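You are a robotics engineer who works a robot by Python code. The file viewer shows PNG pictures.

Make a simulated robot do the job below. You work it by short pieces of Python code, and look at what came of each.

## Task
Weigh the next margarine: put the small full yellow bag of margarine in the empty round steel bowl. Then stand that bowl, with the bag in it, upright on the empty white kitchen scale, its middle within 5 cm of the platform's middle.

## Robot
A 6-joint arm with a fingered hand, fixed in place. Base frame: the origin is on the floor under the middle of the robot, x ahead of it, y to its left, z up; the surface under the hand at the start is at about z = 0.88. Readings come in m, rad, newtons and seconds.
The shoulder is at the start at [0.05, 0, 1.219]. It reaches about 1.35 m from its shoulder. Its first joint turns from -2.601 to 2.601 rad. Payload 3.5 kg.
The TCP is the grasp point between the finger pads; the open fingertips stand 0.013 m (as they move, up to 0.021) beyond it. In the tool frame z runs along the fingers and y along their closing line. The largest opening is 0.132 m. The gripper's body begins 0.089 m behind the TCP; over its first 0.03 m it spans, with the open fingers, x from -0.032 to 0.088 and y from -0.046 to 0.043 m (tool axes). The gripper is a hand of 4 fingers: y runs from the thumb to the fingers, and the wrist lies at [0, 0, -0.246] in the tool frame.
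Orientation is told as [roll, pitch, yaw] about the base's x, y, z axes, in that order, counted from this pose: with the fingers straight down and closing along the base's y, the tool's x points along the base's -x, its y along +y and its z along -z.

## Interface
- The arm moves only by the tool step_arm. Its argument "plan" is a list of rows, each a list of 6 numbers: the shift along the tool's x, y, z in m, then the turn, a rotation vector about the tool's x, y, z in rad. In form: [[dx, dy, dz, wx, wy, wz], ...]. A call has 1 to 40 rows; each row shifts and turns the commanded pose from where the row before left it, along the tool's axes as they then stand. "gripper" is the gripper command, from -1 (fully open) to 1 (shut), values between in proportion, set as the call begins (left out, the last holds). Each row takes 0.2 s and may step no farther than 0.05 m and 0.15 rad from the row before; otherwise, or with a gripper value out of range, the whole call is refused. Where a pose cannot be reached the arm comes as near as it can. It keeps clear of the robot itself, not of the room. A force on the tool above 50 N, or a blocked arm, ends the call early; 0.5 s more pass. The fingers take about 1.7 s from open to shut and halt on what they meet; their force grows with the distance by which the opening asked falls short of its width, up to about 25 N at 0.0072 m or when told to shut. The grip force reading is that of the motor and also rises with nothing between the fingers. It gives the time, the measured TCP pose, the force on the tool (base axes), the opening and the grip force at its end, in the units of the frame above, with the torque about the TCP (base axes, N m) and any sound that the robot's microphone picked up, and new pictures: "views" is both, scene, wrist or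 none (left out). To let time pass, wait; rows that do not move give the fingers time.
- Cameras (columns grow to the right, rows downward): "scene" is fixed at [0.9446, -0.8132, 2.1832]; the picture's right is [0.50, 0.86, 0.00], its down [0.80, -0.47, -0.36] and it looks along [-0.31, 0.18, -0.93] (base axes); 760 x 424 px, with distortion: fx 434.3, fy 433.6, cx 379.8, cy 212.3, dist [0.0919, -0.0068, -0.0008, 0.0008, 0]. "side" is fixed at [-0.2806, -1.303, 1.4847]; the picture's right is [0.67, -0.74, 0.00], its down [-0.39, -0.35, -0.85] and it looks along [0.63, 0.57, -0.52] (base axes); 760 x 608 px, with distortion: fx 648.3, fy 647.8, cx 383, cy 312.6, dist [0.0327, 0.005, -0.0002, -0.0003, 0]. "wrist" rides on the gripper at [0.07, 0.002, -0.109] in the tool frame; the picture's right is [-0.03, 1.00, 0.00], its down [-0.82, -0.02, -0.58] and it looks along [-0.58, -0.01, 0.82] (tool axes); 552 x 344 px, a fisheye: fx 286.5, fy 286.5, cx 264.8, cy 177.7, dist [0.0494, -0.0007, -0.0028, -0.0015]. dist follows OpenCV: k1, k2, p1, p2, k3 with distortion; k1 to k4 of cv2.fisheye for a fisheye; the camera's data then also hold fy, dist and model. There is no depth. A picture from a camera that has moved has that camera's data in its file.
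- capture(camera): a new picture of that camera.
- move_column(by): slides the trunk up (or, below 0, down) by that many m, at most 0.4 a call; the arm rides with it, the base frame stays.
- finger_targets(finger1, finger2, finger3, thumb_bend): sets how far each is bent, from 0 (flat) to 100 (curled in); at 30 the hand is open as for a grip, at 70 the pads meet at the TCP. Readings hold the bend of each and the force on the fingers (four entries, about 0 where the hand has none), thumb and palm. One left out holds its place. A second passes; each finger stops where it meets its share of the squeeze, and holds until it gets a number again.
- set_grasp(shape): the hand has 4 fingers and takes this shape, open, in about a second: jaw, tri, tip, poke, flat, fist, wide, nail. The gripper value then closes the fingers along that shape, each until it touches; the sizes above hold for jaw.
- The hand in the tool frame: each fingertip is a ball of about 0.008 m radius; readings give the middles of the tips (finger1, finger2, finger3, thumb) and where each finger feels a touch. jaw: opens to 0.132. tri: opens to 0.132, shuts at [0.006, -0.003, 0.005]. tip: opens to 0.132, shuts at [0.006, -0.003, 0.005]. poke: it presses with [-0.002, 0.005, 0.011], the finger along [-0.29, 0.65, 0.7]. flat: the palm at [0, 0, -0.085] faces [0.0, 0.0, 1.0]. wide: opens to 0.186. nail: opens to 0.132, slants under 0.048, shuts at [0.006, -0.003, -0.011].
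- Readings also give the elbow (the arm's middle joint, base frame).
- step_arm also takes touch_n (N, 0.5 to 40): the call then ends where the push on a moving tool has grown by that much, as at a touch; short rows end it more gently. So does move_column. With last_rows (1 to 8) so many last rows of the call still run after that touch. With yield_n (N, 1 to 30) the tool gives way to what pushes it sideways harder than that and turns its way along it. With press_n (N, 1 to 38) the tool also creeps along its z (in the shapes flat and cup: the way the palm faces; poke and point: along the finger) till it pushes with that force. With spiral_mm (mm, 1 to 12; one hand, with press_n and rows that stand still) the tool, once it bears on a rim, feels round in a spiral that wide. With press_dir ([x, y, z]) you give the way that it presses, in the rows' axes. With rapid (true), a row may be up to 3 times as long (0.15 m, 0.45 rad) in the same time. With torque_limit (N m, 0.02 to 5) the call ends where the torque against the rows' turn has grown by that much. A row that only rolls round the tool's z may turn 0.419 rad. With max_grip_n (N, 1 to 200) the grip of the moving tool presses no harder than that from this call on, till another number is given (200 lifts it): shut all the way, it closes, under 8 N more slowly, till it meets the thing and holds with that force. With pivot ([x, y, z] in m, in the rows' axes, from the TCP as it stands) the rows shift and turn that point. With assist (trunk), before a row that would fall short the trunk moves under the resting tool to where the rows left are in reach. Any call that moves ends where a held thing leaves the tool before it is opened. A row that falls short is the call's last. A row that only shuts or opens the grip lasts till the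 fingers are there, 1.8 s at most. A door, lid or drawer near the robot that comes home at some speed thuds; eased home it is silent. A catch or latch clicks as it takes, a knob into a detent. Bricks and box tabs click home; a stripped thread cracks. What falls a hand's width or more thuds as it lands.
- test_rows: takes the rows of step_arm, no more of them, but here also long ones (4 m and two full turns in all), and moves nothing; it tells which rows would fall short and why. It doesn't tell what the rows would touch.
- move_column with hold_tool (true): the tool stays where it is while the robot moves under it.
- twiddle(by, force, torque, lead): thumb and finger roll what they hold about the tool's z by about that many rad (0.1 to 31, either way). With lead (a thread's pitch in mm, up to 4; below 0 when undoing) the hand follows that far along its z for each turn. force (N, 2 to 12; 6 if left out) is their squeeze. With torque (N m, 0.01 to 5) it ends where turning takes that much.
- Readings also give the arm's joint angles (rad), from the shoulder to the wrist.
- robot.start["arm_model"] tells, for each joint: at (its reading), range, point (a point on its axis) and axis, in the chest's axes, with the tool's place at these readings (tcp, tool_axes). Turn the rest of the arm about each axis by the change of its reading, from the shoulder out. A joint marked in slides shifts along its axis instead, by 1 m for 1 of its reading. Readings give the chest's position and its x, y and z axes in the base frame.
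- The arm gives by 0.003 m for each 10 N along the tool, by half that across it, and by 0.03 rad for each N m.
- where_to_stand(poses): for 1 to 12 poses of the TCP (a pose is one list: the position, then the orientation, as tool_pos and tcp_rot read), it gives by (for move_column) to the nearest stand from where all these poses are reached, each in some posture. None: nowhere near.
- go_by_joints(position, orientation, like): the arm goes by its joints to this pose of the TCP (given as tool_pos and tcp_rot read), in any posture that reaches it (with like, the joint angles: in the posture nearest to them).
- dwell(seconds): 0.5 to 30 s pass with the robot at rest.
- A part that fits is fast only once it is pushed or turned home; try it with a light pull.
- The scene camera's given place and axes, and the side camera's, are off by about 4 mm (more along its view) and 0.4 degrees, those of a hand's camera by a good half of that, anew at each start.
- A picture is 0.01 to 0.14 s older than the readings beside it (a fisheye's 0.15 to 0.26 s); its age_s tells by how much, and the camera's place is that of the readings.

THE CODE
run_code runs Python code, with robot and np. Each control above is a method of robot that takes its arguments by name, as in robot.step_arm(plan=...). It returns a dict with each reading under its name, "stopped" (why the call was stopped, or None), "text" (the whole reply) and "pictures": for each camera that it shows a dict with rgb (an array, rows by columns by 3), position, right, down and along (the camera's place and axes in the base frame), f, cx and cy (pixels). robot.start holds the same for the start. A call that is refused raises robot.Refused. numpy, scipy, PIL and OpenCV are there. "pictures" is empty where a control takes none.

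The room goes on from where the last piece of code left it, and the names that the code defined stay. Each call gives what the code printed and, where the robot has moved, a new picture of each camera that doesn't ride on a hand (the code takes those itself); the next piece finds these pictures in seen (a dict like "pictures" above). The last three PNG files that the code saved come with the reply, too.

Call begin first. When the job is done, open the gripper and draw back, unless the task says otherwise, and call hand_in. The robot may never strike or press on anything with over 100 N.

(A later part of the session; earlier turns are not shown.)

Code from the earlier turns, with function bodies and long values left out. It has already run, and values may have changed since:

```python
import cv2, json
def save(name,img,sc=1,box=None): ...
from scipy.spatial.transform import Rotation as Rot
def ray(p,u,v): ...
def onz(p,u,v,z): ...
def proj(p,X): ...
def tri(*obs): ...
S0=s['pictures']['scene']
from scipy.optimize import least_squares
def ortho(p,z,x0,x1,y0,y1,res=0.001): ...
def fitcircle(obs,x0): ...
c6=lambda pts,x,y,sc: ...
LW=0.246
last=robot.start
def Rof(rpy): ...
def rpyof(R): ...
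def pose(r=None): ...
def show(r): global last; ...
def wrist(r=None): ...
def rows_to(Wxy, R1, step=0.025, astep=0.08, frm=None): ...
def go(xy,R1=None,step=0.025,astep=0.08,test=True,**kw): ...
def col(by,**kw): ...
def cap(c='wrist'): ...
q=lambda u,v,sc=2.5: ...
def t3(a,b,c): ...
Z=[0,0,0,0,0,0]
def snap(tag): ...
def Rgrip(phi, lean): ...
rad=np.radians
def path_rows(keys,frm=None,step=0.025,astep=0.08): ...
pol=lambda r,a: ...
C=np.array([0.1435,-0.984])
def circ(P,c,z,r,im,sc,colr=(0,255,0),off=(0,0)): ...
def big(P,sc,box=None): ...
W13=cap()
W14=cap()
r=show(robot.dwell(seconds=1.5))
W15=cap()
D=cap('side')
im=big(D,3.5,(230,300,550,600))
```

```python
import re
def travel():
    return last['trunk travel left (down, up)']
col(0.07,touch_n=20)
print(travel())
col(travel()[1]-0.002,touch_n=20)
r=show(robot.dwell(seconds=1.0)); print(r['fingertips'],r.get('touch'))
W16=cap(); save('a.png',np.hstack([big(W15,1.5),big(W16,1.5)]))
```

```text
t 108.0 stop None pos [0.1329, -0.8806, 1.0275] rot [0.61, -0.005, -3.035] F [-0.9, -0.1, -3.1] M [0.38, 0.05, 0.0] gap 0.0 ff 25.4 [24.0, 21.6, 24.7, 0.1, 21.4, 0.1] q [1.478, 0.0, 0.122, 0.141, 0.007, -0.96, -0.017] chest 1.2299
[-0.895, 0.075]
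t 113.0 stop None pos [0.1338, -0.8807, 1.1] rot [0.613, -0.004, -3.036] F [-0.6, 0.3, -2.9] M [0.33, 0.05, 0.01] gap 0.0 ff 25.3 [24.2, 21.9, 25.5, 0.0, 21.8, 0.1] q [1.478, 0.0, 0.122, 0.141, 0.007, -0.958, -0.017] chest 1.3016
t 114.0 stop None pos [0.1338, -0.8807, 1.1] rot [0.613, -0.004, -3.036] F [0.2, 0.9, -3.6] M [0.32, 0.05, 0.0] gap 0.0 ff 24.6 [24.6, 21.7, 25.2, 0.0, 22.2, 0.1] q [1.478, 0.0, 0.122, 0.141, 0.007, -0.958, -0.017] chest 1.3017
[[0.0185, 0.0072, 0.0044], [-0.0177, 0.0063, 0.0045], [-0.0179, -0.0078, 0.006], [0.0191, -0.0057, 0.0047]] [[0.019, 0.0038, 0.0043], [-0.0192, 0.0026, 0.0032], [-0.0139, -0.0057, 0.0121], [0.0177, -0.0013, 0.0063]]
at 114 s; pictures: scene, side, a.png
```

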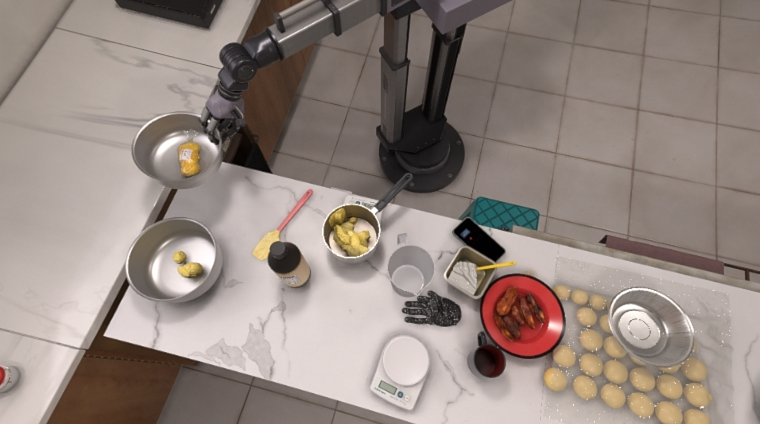

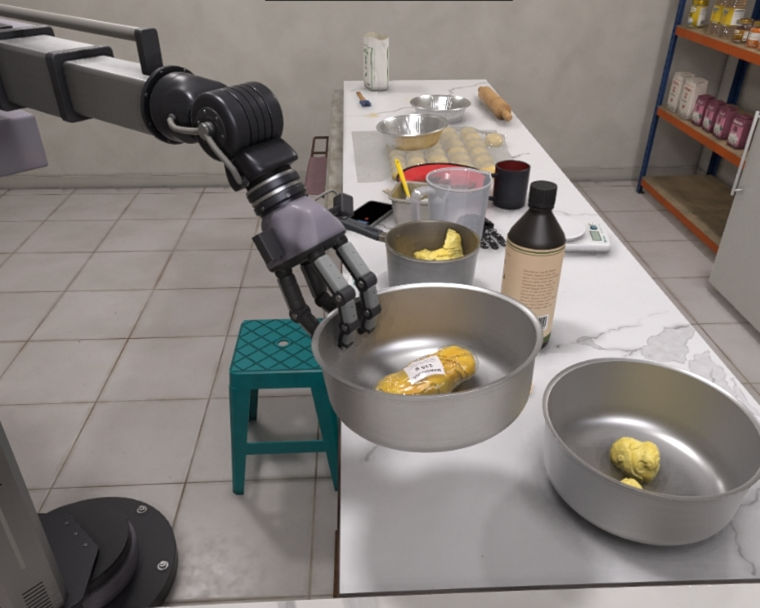

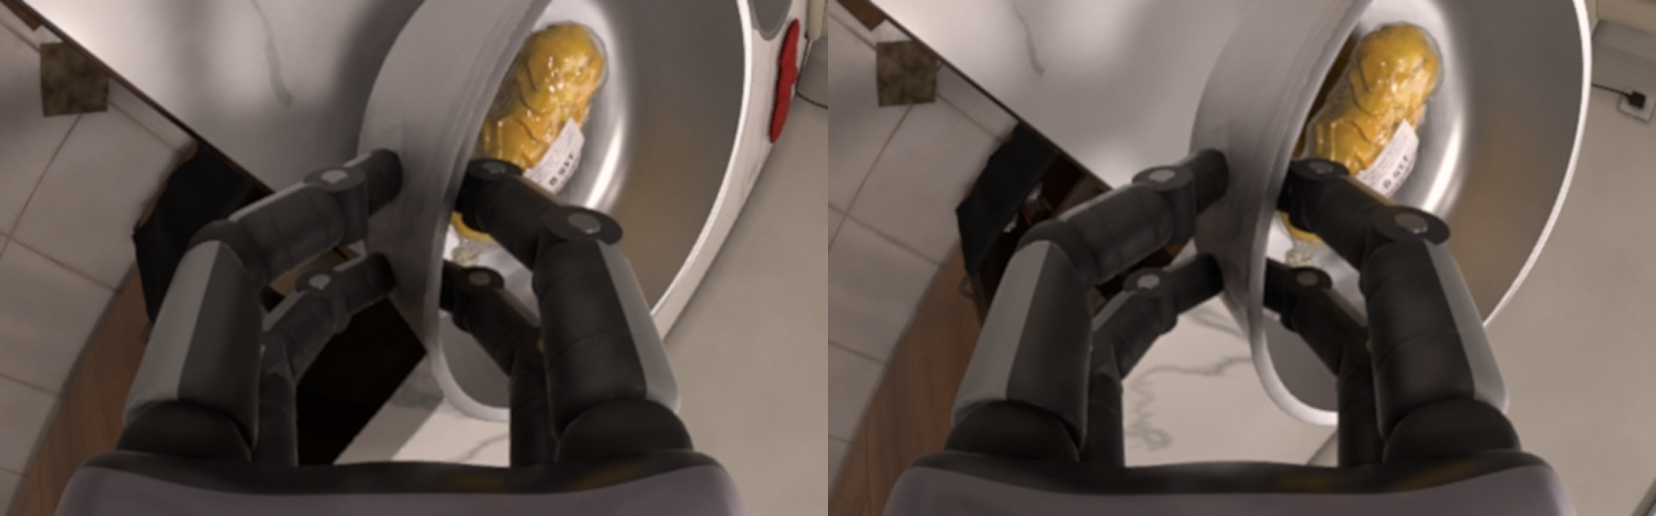

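```python
# spheres (tool frame) for the hand
HS=[((0,0,-0.246),0.06),((0,0,-0.2),0.05),((0,0,-0.16),0.04),((0,0,-0.115),0.052),((0.075,0,-0.112),0.025),((-0.045,0,-0.11),0.02)]
for sx in (-0.018,0.018):
    for sy in (-1,1):
        HS+=[((sx,sy*0.036,-0.08),0.014),((sx,sy*0.04,-0.06),0.014),((sx,sy*0.043,-0.036),0.014),((sx,sy*0.027,-0.01),0.012),((sx,sy*0.008,0.005),0.009)]
OBS={'bottle':[((0.547,-0.874),0.046,1.10),((0.547,-0.874),0.024,1.15)],'jug':[((0.735,-0.597),0.072,1.04)],'pan':[((0.543,-0.678),0.087,1.02)],'big':[((0.356,-1.148),0.123,0.987)],'mug':[((1.033,-0.54),0.045,0.98)]}
def dcyl(P,c,r,top):
    dr=np.hypot(P[:,0]-c[0],P[:,1]-c[1])-r; dz=P[:,2]-top
    return np.where((dr>0)&(dz>0),np.hypot(dr,dz),np.maximum(dr,dz))
def clear(p,R,bowl=True):
    P=[p+R@np.array(a) for a,_ in HS]; rr=[b for _,b in HS]
    W=p-LW*R[:,2]; S=np.array([0.05,0,W[2]])
    for t in np.linspace(0.3,1,30): P.append(S+(W-S)*t); rr.append(0.06)
    if bowl:
        d=R[:2,1]/np.linalg.norm(R[:2,1]); c=p[:2]+0.104*d
        for a in np.linspace(0,2*np.pi,48):
            for r_,dz in ((0.112,0.03),(0.105,-0.03),(0.09,-0.06),(0.045,-0.06)):
                P.append([c[0]+r_*np.cos(a),c[1]+r_*np.sin(a),p[2]+dz]); rr.append(0)
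    P=np.array(P);rr=np.array(rr)
    return {k:min((dcyl(P,*o)-rr).min() for o in v) for k,v in OBS.items()}
def check(keys,bowl=True):
    p,R=pose(); out={k:9 for k in OBS}
    for row in path_rows(keys,step=0.01,astep=0.04):
        p=p+R@np.array(row[:3]); R=R@Rot.from_rotvec(row[3:]).as_matrix()
        for k,v in clear(p,R,bowl).items(): out[k]=min(out[k],v)
    return {k:round(float(v),3) for k,v in out.items()}
L=rad(35)
keys=[(pol(1.03,-73),Rgrip(rad(112),L)),(pol(1.07,-66),Rgrip(rad(128),L)),(pol(1.075,-60),Rgrip(rad(145),L)),(pol(1.075,-55),Rgrip(rad(175),L)),((0.714,-0.843),Rgrip(rad(210),L))]
print(check(keys))
Rf=Rgrip(rad(210),L)
print({k:round(float(v),3) for k,v in clear(np.array([0.836,-0.7725,0.968]),Rf).items()})
print(robot.test_rows(plan=path_rows(keys,step=0.05,astep=0.15))['text'])
```

```text
{'bottle': 0.069, 'jug': 0.059, 'pan': 0.178, 'big': 0.053, 'mug': 0.096}
{'bottle': 0.065, 'jug': 0.044, 'pan': 0.09, 'big': 0.332, 'mug': 0.056}
every row is in reach
fingertips at the last pose, as now bent (base frame): [[0.834, -0.75, 1.103], [0.851, -0.782, 1.103], [0.841, -0.788, 1.093], [0.824, -0.755, 1.094]]
at 114 s; pictures: scene, side
```

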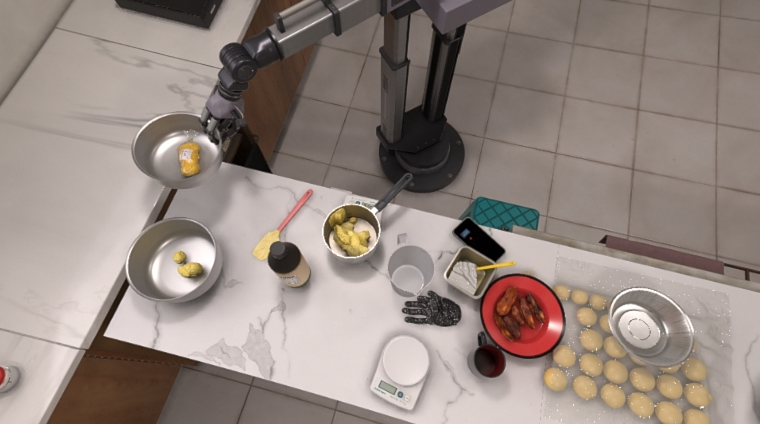

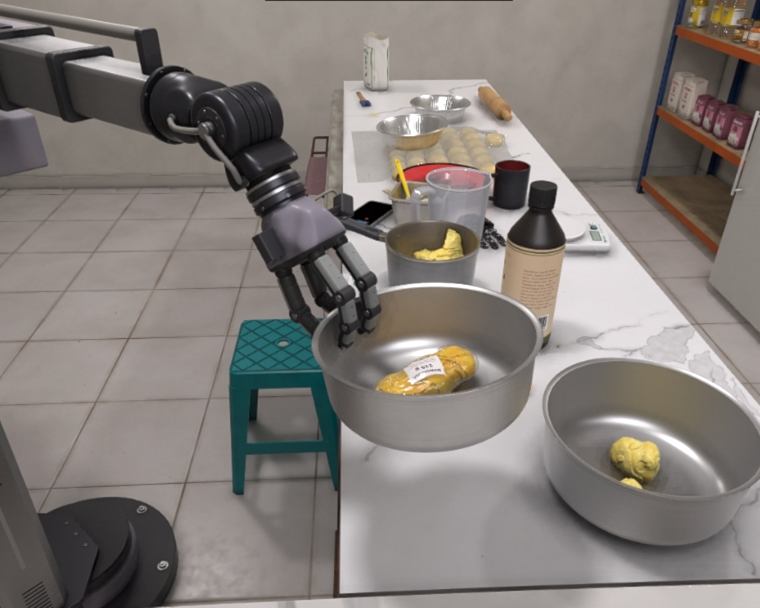

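```python
def smooth_rows(Wxy,R1,n):
    p,R=pose(); W0=p-LW*R[:,2]; W1=np.array([Wxy[0],Wxy[1],W0[2]])
    rv=Rot.from_matrix(R.T@R1).as_rotvec(); rows=[];pp,RR,s0=p,R,0
    for i in range(1,n+1):
        s_=(1-np.cos(np.pi*i/n))/2
        Ri=R@Rot.from_rotvec(rv*s_).as_matrix(); pi=W0+(W1-W0)*s_+LW*Ri[:,2]
        rows.append([float(a) for a in list(RR.T@(pi-pp))+list(rv*(s_-s0))]); pp,RR,s0=pi,Ri,s_
    return rows
def sgo(Wxy,R1,n,**kw):
    rows=smooth_rows(Wxy,R1,n)
    t=robot.test_rows(plan=rows)['text']
    assert t.startswith('every row'),t
    r=show(robot.step_arm(plan=rows,views='none',**kw)); print(r.get('touch')); return r
sgo(*keys[0],30)
W17=cap(); save('a.png',np.hstack([big(W16,1.5),big(W17,1.5)]))
```

```text
t 120.3 stop None pos [0.4022, -1.1149, 1.0997] rot [0.614, 0.001, -2.753] F [0.2, -0.8, -4.0] M [0.31, 0.14, 0.01] gap 0.0 ff 25.4 [25.2, 21.8, 25.3, 0.0, 22.6, 0.1] q [1.276, 0.0, 0.265, 0.283, 0.066, -0.96, -0.115] chest 1.3025
[[0.0196, 0.0039, 0.0036], [-0.0191, 0.0029, 0.0035], [-0.0141, -0.0061, 0.012], [0.0183, -0.0012, 0.0065]]
at 120 s; pictures: scene, side, a.png
```

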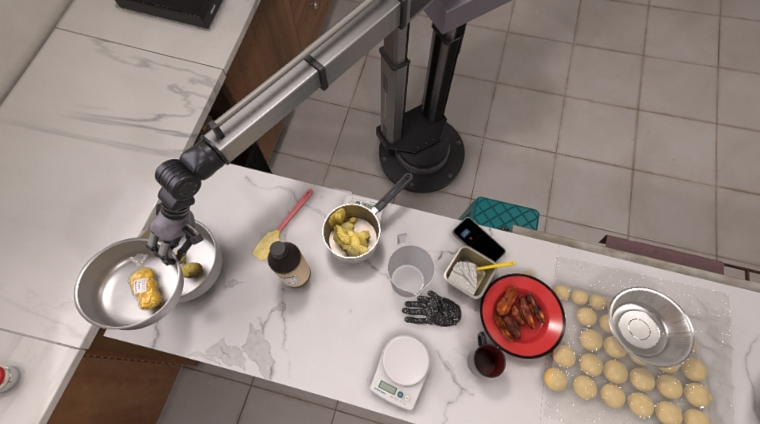

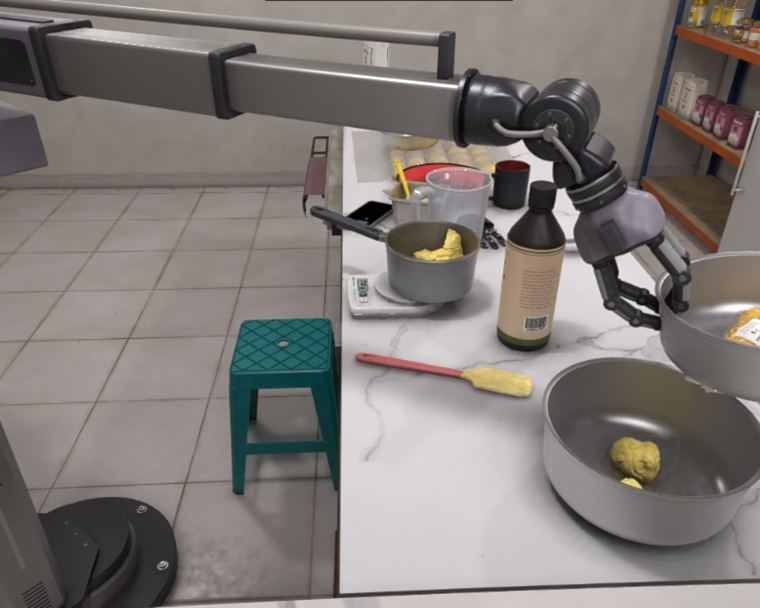

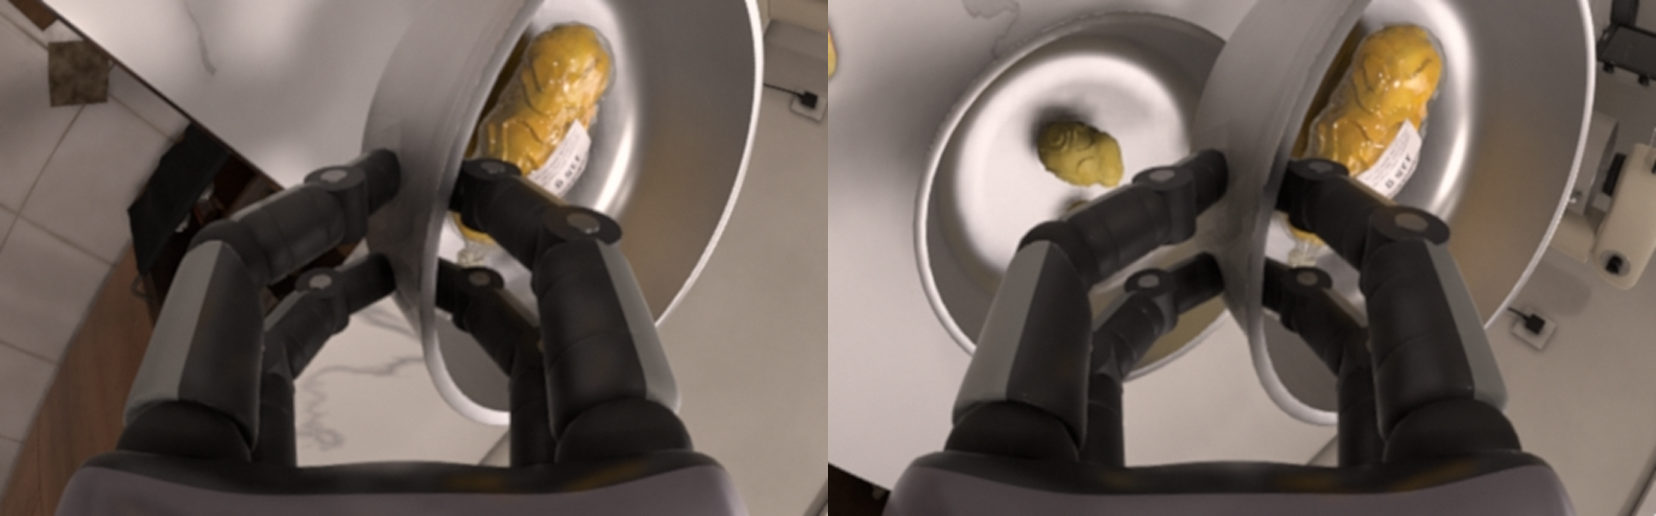

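```python
sgo(*keys[1],14)
sgo(*keys[2],14)
D=cap('side'); save('b.png',D['rgb'],2.5,(400,20,760,380))
W18=cap(); save('a.png',np.hstack([big(W17,1.5),big(W18,1.5)]))
```

```text
t 123.5 stop None pos [0.573, -1.0884, 1.101] rot [0.615, 0.003, -2.484] F [-0.5, 1.2, -4.2] M [0.26, 0.25, 0.01] gap 0.0 ff 25.3 [25.2, 21.8, 25.6, 0.0, 22.7, 0.0] q [1.15, 0.0, 0.286, 0.304, 0.169, -0.977, -0.291] chest 1.3029
[[0.0191, 0.004, 0.0048], [-0.0186, 0.0028, 0.0028], [-0.0144, -0.0061, 0.0115], [0.0178, 0.0001, 0.0069]]
t 126.6 stop None pos [0.7039, -1.0124, 1.0988] rot [0.603, 0.003, -2.177] F [-0.3, -0.7, -3.0] M [0.23, 0.31, -0.02] gap 0.0 ff 25.3 [25.1, 21.4, 25.2, 0.0, 22.5, 0.1] q [1.047, 0.0, 0.29, 0.305, 0.288, -1.031, -0.52] chest 1.3029
[[0.0195, 0.0036, 0.0035], [-0.0189, 0.0028, 0.0031], [-0.014, -0.0063, 0.0125], [0.019, -0.0004, 0.0066]]
at 127 s; pictures: scene, side, b.png, a.png
```

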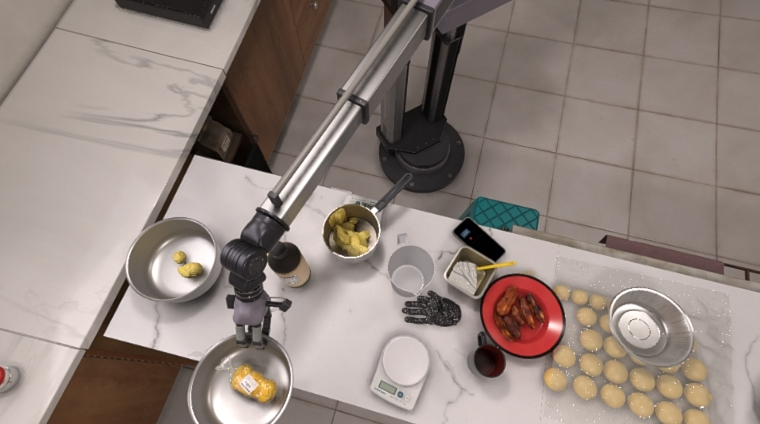

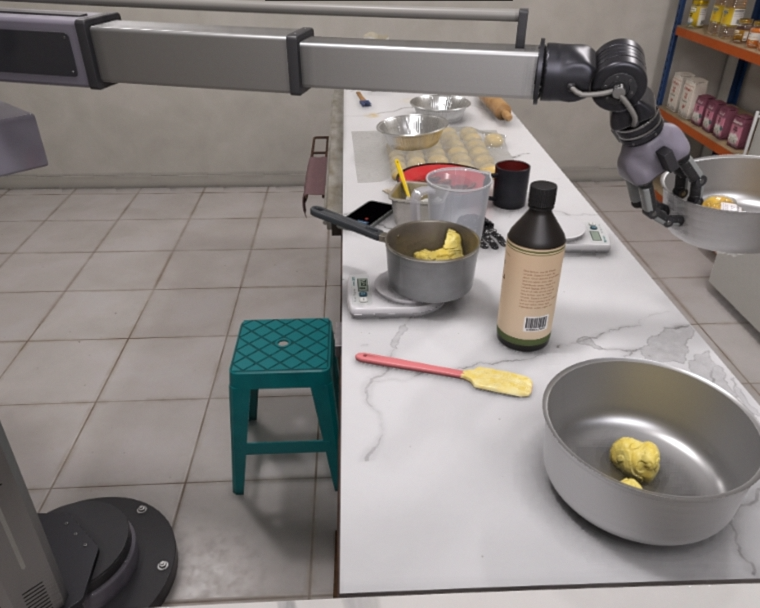

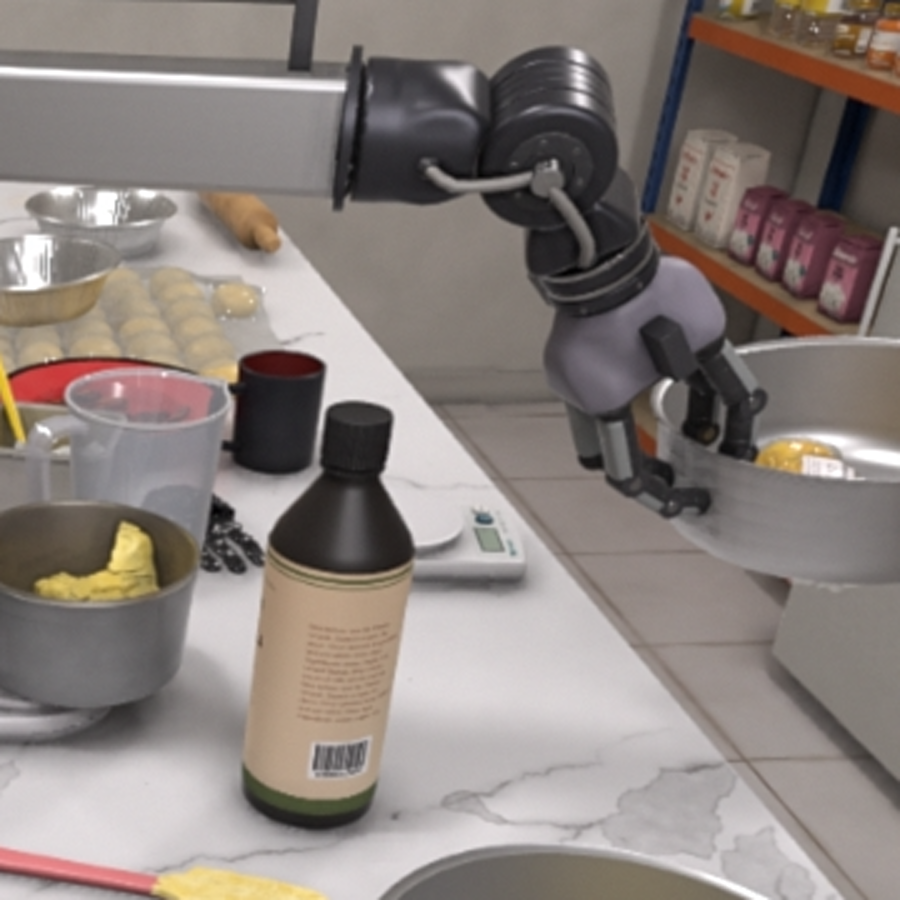

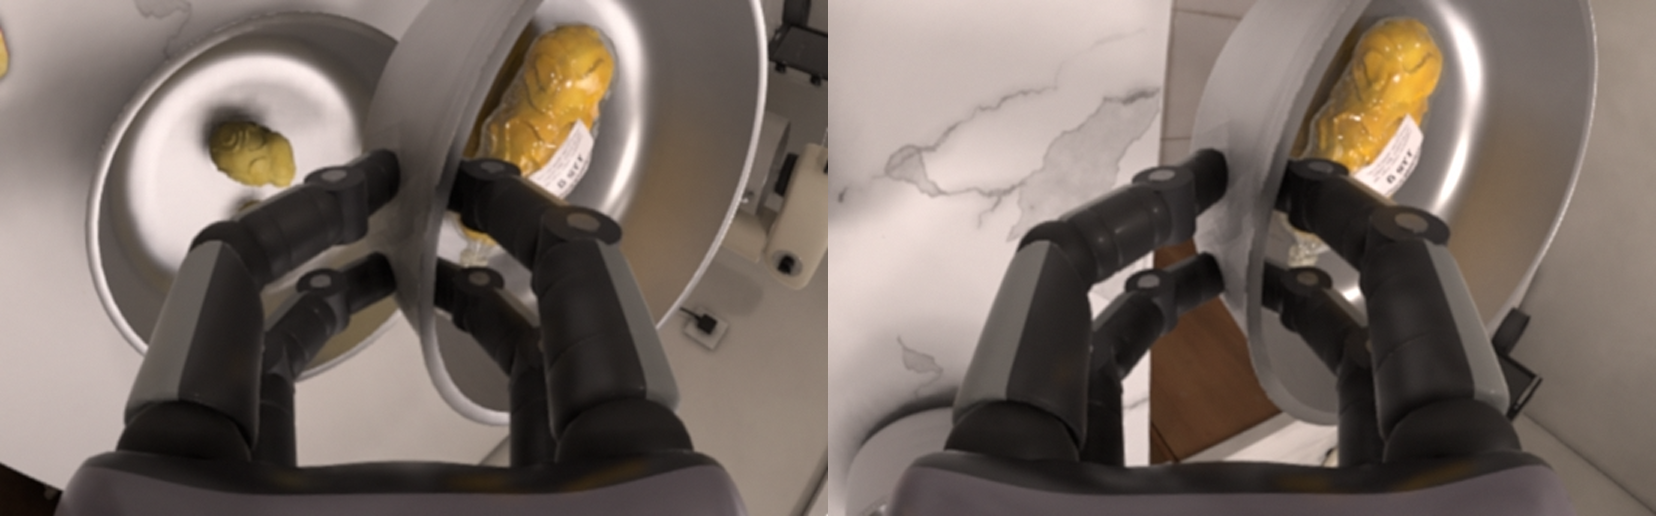

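```python
sgo(*keys[3],16)
sgo(*keys[4],20)
r=show(robot.dwell(seconds=0.5))
D=cap('side'); save('b.png',D['rgb'],4,(420,20,720,290))
S=cap('scene'); save('c.png',S['rgb'],5,(290,250,530,424))
W19=cap(); save('a.png',W19['rgb'],2.5)
```

```text
t 130.1 stop None pos [0.8065, -0.8932, 1.0997] rot [0.609, -0.006, -1.662] F [0.0, -0.5, -3.1] M [0.05, 0.34, 0.03] gap 0.0 ff 25.0 [25.1, 21.6, 25.2, 0.1, 22.6, 0.0] q [0.958, 0.0, 0.29, 0.304, 0.487, -1.189, -0.965] chest 1.3017
[[0.0176, 0.0035, 0.0034], [-0.0192, 0.0028, 0.0037], [-0.0141, -0.0059, 0.0127], [0.0181, -0.0008, 0.0069]]
t 134.3 stop None pos [0.8351, -0.7714, 1.1017] rot [0.616, -0.002, -1.047] F [0.0, 0.3, -3.7] M [-0.16, 0.31, 0.01] gap 0.0 ff 24.7 [26.0, 21.4, 24.9, 0.0, 23.7, 0.1] q [0.904, 0.0, 0.288, 0.304, 0.611, -1.487, -1.457] chest 1.3017
[[0.019, 0.0036, 0.0032], [-0.0193, 0.003, 0.0032], [-0.0144, -0.0053, 0.0106], [0.0176, -0.0012, 0.0067]]
t 134.8 stop None pos [0.8349, -0.7717, 1.1017] rot [0.616, -0.001, -1.047] F [0.3, 0.7, -3.5] M [-0.16, 0.3, -0.02] gap 0.0 ff 24.8 [26.1, 21.3, 24.9, 0.0, 23.6, 0.0] q [0.904, 0.0, 0.288, 0.304, 0.611, -1.487, -1.457] chest 1.3017
at 135 s; pictures: scene, side, b.png, c.png, a.png
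```

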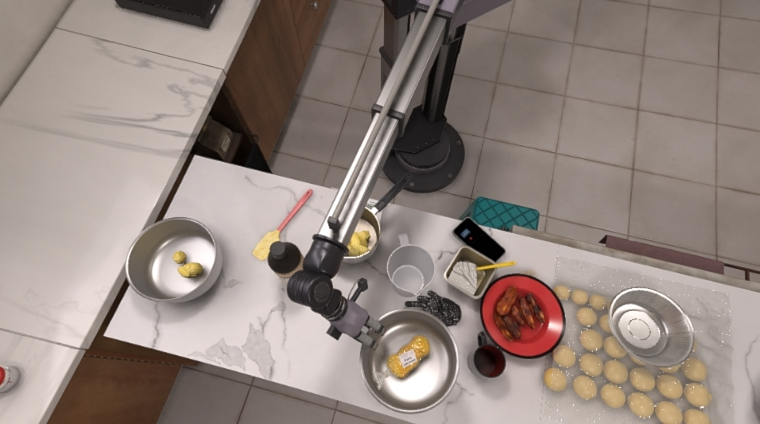

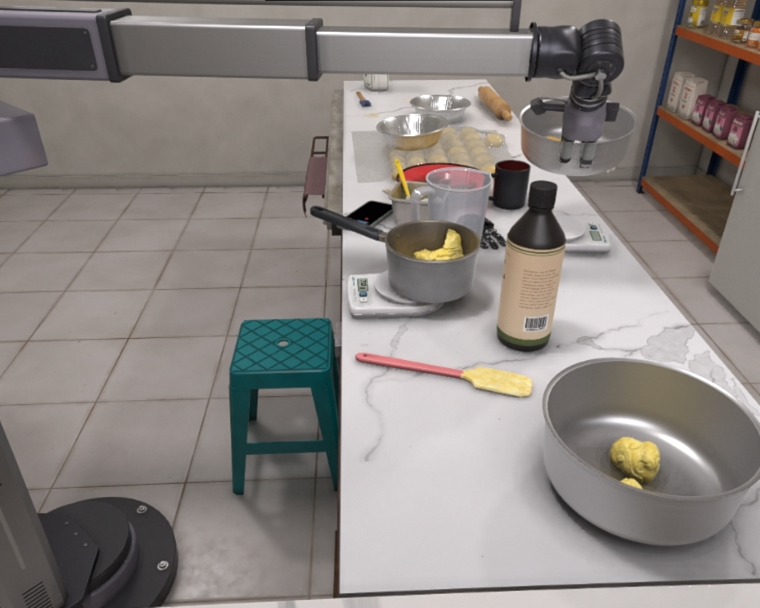

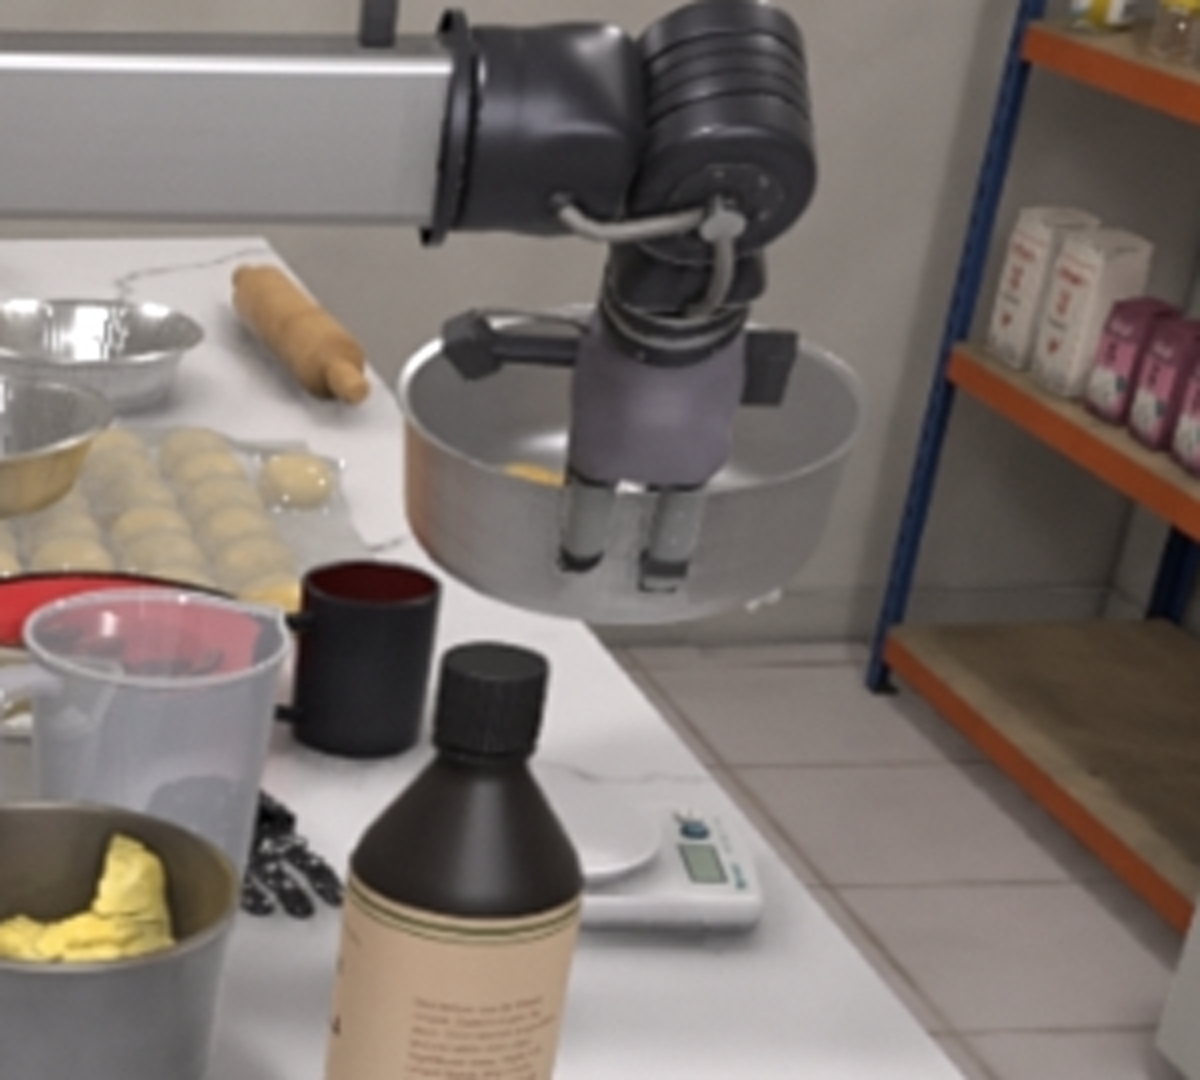

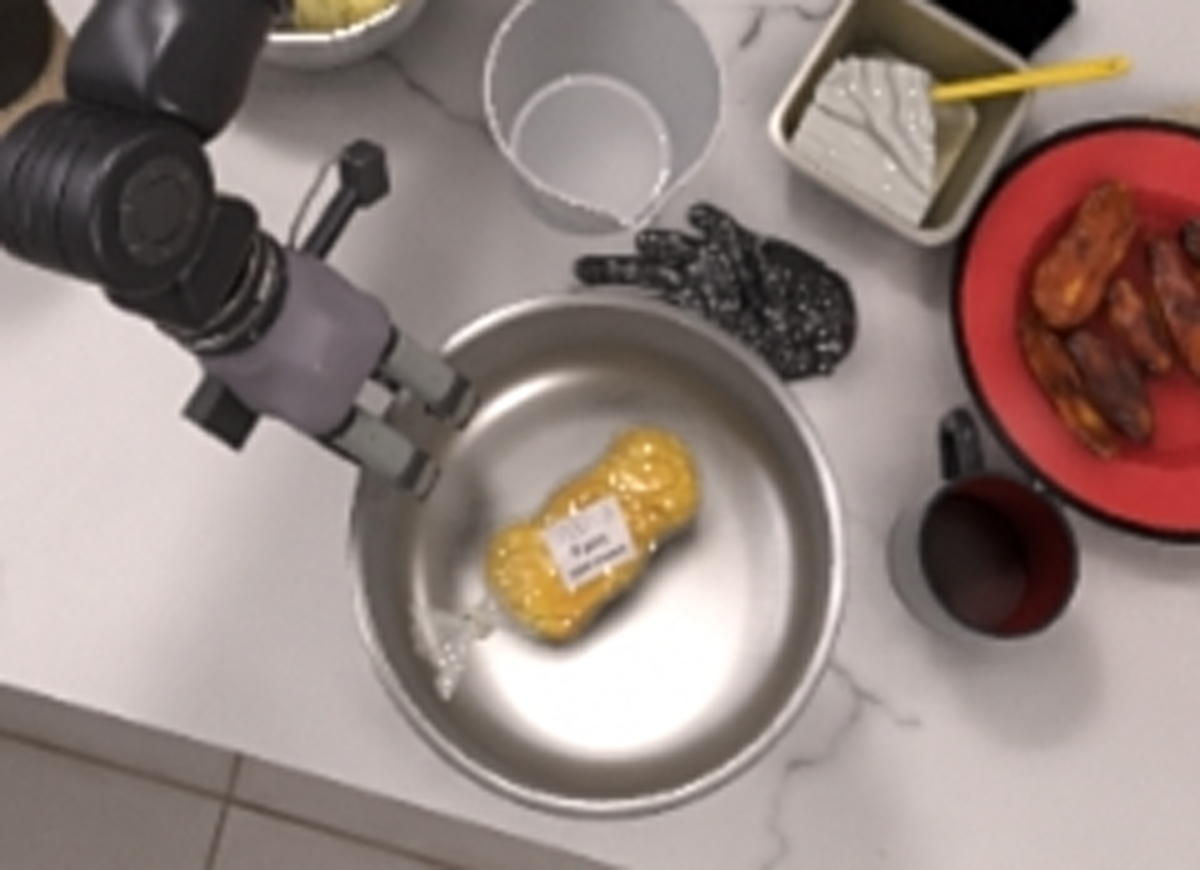

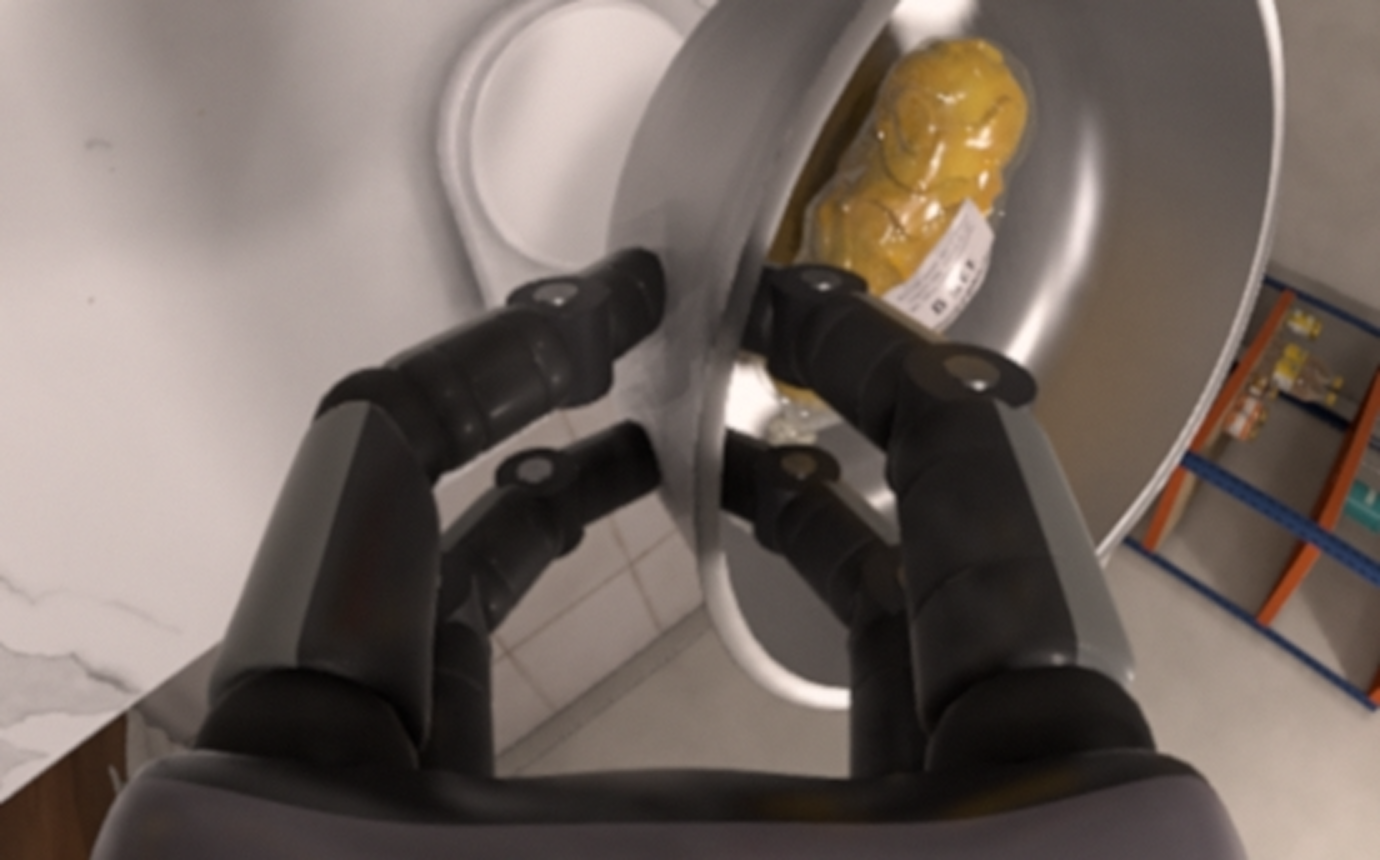

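```python
def fit3d(obs,x0,r=0.110):
    def res(x):
        n=np.array([x[3],x[4],1.]);n/=np.linalg.norm(n);out=[]
        for P,pts,w in obs:
            for u,v in pts:
                o,d=ray(P,u,v); t=(x[:3]-o)@n/(d@n); X=o+d*t
                out.append(w*(np.linalg.norm(X-x[:3])-r)*min(1,abs(d@n)*1.5))
        return out
    o=least_squares(res,x0);return o.x,np.abs(o.fun).max()
w19=[q(*a) for a in [(1274,5),(1285,110),(1270,240),(1225,380),(1160,490),(1105,560),(840,712),(770,694),(725,650),(700,585)]]
d19=c6([(397,390),(425,342),(868,405),(830,352),(820,478),(440,450)],420,20,4)
s19=c6([(600,291),(845,555),(600,817),(350,560),(775,380),(775,740),(425,740),(480,318)],290,250,5)
for obs in ([(W19,w19,1)],[(W19,w19,1),(D,d19,0.5)],[(W19,w19,1),(D,d19,0.5),(S,s19,0.3)],[(S,s19,1),(D,d19,1)]):
    x,e=fit3d(obs,[0.92,-0.72,1.14,0,0]); print(x,e,'tilt',np.degrees(np.arctan(np.hypot(x[3],x[4]))),'dir',np.degrees(np.arctan2(x[4],x[3])))
pl=[q(*a) for a in [(470,140),(490,70),(540,18),(600,1),(665,18),(485,205),(535,258)]]
for z in (0.905,0.91,0.915,0.92):
    X=np.array([onz(W19,u,v,z)[:2] for u,v in pl]); f=least_squares(lambda c:np.hypot(*(X-c[:2]).T)-c[2],[0.92,-0.72,0.06]); print(z,f.x)
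print(fitcircle([(W19,pl),(S0,c6([(766,720),(859,722),(812,672),(812,770)],0,0,2))],[0.93,-0.72,0.91,0.065]))
```

```text
[ 0.9225 -0.7239  1.1402 -0.1416 -0.052 ] 0.0009047802283580393 tilt 8.578462754196202 dir -159.84309261298455
[ 0.9238 -0.725   1.14   -0.1419 -0.0603] 0.0024755338003573813 tilt 8.76419124652024 dir -156.9864062263816
[ 0.9266 -0.727   1.1396 -0.1409 -0.0691] 0.002925903652358944 tilt 8.917920340597494 dir -153.85533458828115
[ 0.9276 -0.7282  1.1405 -0.1563 -0.0918] 0.004709979275624935 tilt 10.276422395937304 dir -149.57165419046686
0.905 [ 0.926  -0.7138  0.0633]
0.91 [ 0.9229 -0.7143  0.0622]
0.915 [ 0.9198 -0.7148  0.0611]
0.92 [ 0.9168 -0.7153  0.06  ]
(array([ 0.9273, -0.7158,  0.9043,  0.064 ]), np.float64(0.0033733714576345553))
at 135 s; pictures: none, as the robot has not moved
```

```python
p,R=pose()
cb=np.array([0.9235,-0.7245,1.140]); nb=np.array([-0.1417,-0.057,1]); nb/=np.linalg.norm(nb)
ct=R.T@(cb-p); nt=R.T@nb
ax=np.cross(nb,[0,0,1]); Rl=Rot.from_rotvec(ax/np.linalg.norm(ax)*np.arcsin(np.linalg.norm(ax))).as_matrix()@R
PC=np.array([0.926,-0.7155])
tcp_xy=PC-(Rl@ct)[:2]; Wxy=tcp_xy-LW*Rl[:2,2]
print(ct,Rl@ct,tcp_xy,Wxy,rpyof(Rl))
print({k:round(float(v),3) for k,v in clear(np.array([*tcp_xy,0.965]),Rl).items()})
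sgo(Wxy,Rl,12)
p,R=pose(); zb=(p+R@ct)[2]-0.083; print('bottom z',zb)
col(0.93-zb,touch_n=3)
r=show(robot.dwell(seconds=0.5))
D=cap('side'); save('b.png',D['rgb'],4,(420,70,720,290))
S=cap('scene'); save('c.png',S['rgb'],5,(290,250,530,424))
W20=cap(); p,R=pose(); im=big(W20,2.5); cc=p+R@ct; print(cc); circ(W20,cc,cc[2],0.110,im,2.5); circ(W20,PC,0.906,0.063,im,2.5,(255,0,0)); save('a.png',im)
```

```text
[-0.0035  0.104   0.0267] [0.0929 0.0489 0.0228] [ 0.8331 -0.7644] [ 0.7395 -0.8234] [ 0.4659  0.0203 -1.0484]
{'bottle': 0.099, 'jug': 0.038, 'pan': 0.105, 'big': 0.368, 'mug': 0.051}
t 137.3 stop None pos [0.8349, -0.7639, 1.0811] rot [0.465, 0.021, -1.042] F [-0.1, 0.0, -4.1] M [-0.21, 0.35, 0.01] gap 0.0 ff 25.0 [26.5, 21.8, 25.1, 0.0, 23.7, 0.0] q [0.873, 0.0, 0.29, 0.305, 0.464, -1.513, -1.41] chest 1.3017
[[0.0193, 0.0033, 0.0026], [-0.0196, 0.0029, 0.0027], [-0.0145, -0.0046, 0.0105], [0.0184, -0.001, 0.0075]]
bottom z 1.020790436442083
t 143.4 stop None pos [0.8351, -0.7647, 0.9914] rot [0.463, 0.021, -1.042] F [-0.2, -0.7, -3.6] M [-0.18, 0.33, 0.02] gap 0.0 ff 25.2 [26.1, 21.6, 24.7, 0.0, 23.4, 0.1] q [0.873, 0.0, 0.29, 0.305, 0.461, -1.513, -1.41] chest 1.2125
t 143.9 stop None pos [0.8351, -0.7647, 0.9915] rot [0.463, 0.021, -1.042] F [1.1, 0.3, -3.3] M [-0.15, 0.28, -0.01] gap 0.0 ff 25.4 [26.2, 21.5, 24.6, 0.0, 23.6, 0.0] q [0.873, 0.0, 0.29, 0.305, 0.461, -1.513, -1.41] chest 1.2125
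[ 0.9277 -0.7151  1.014 ]
at 144 s; pictures: scene, side, b.png, c.png, a.png
```

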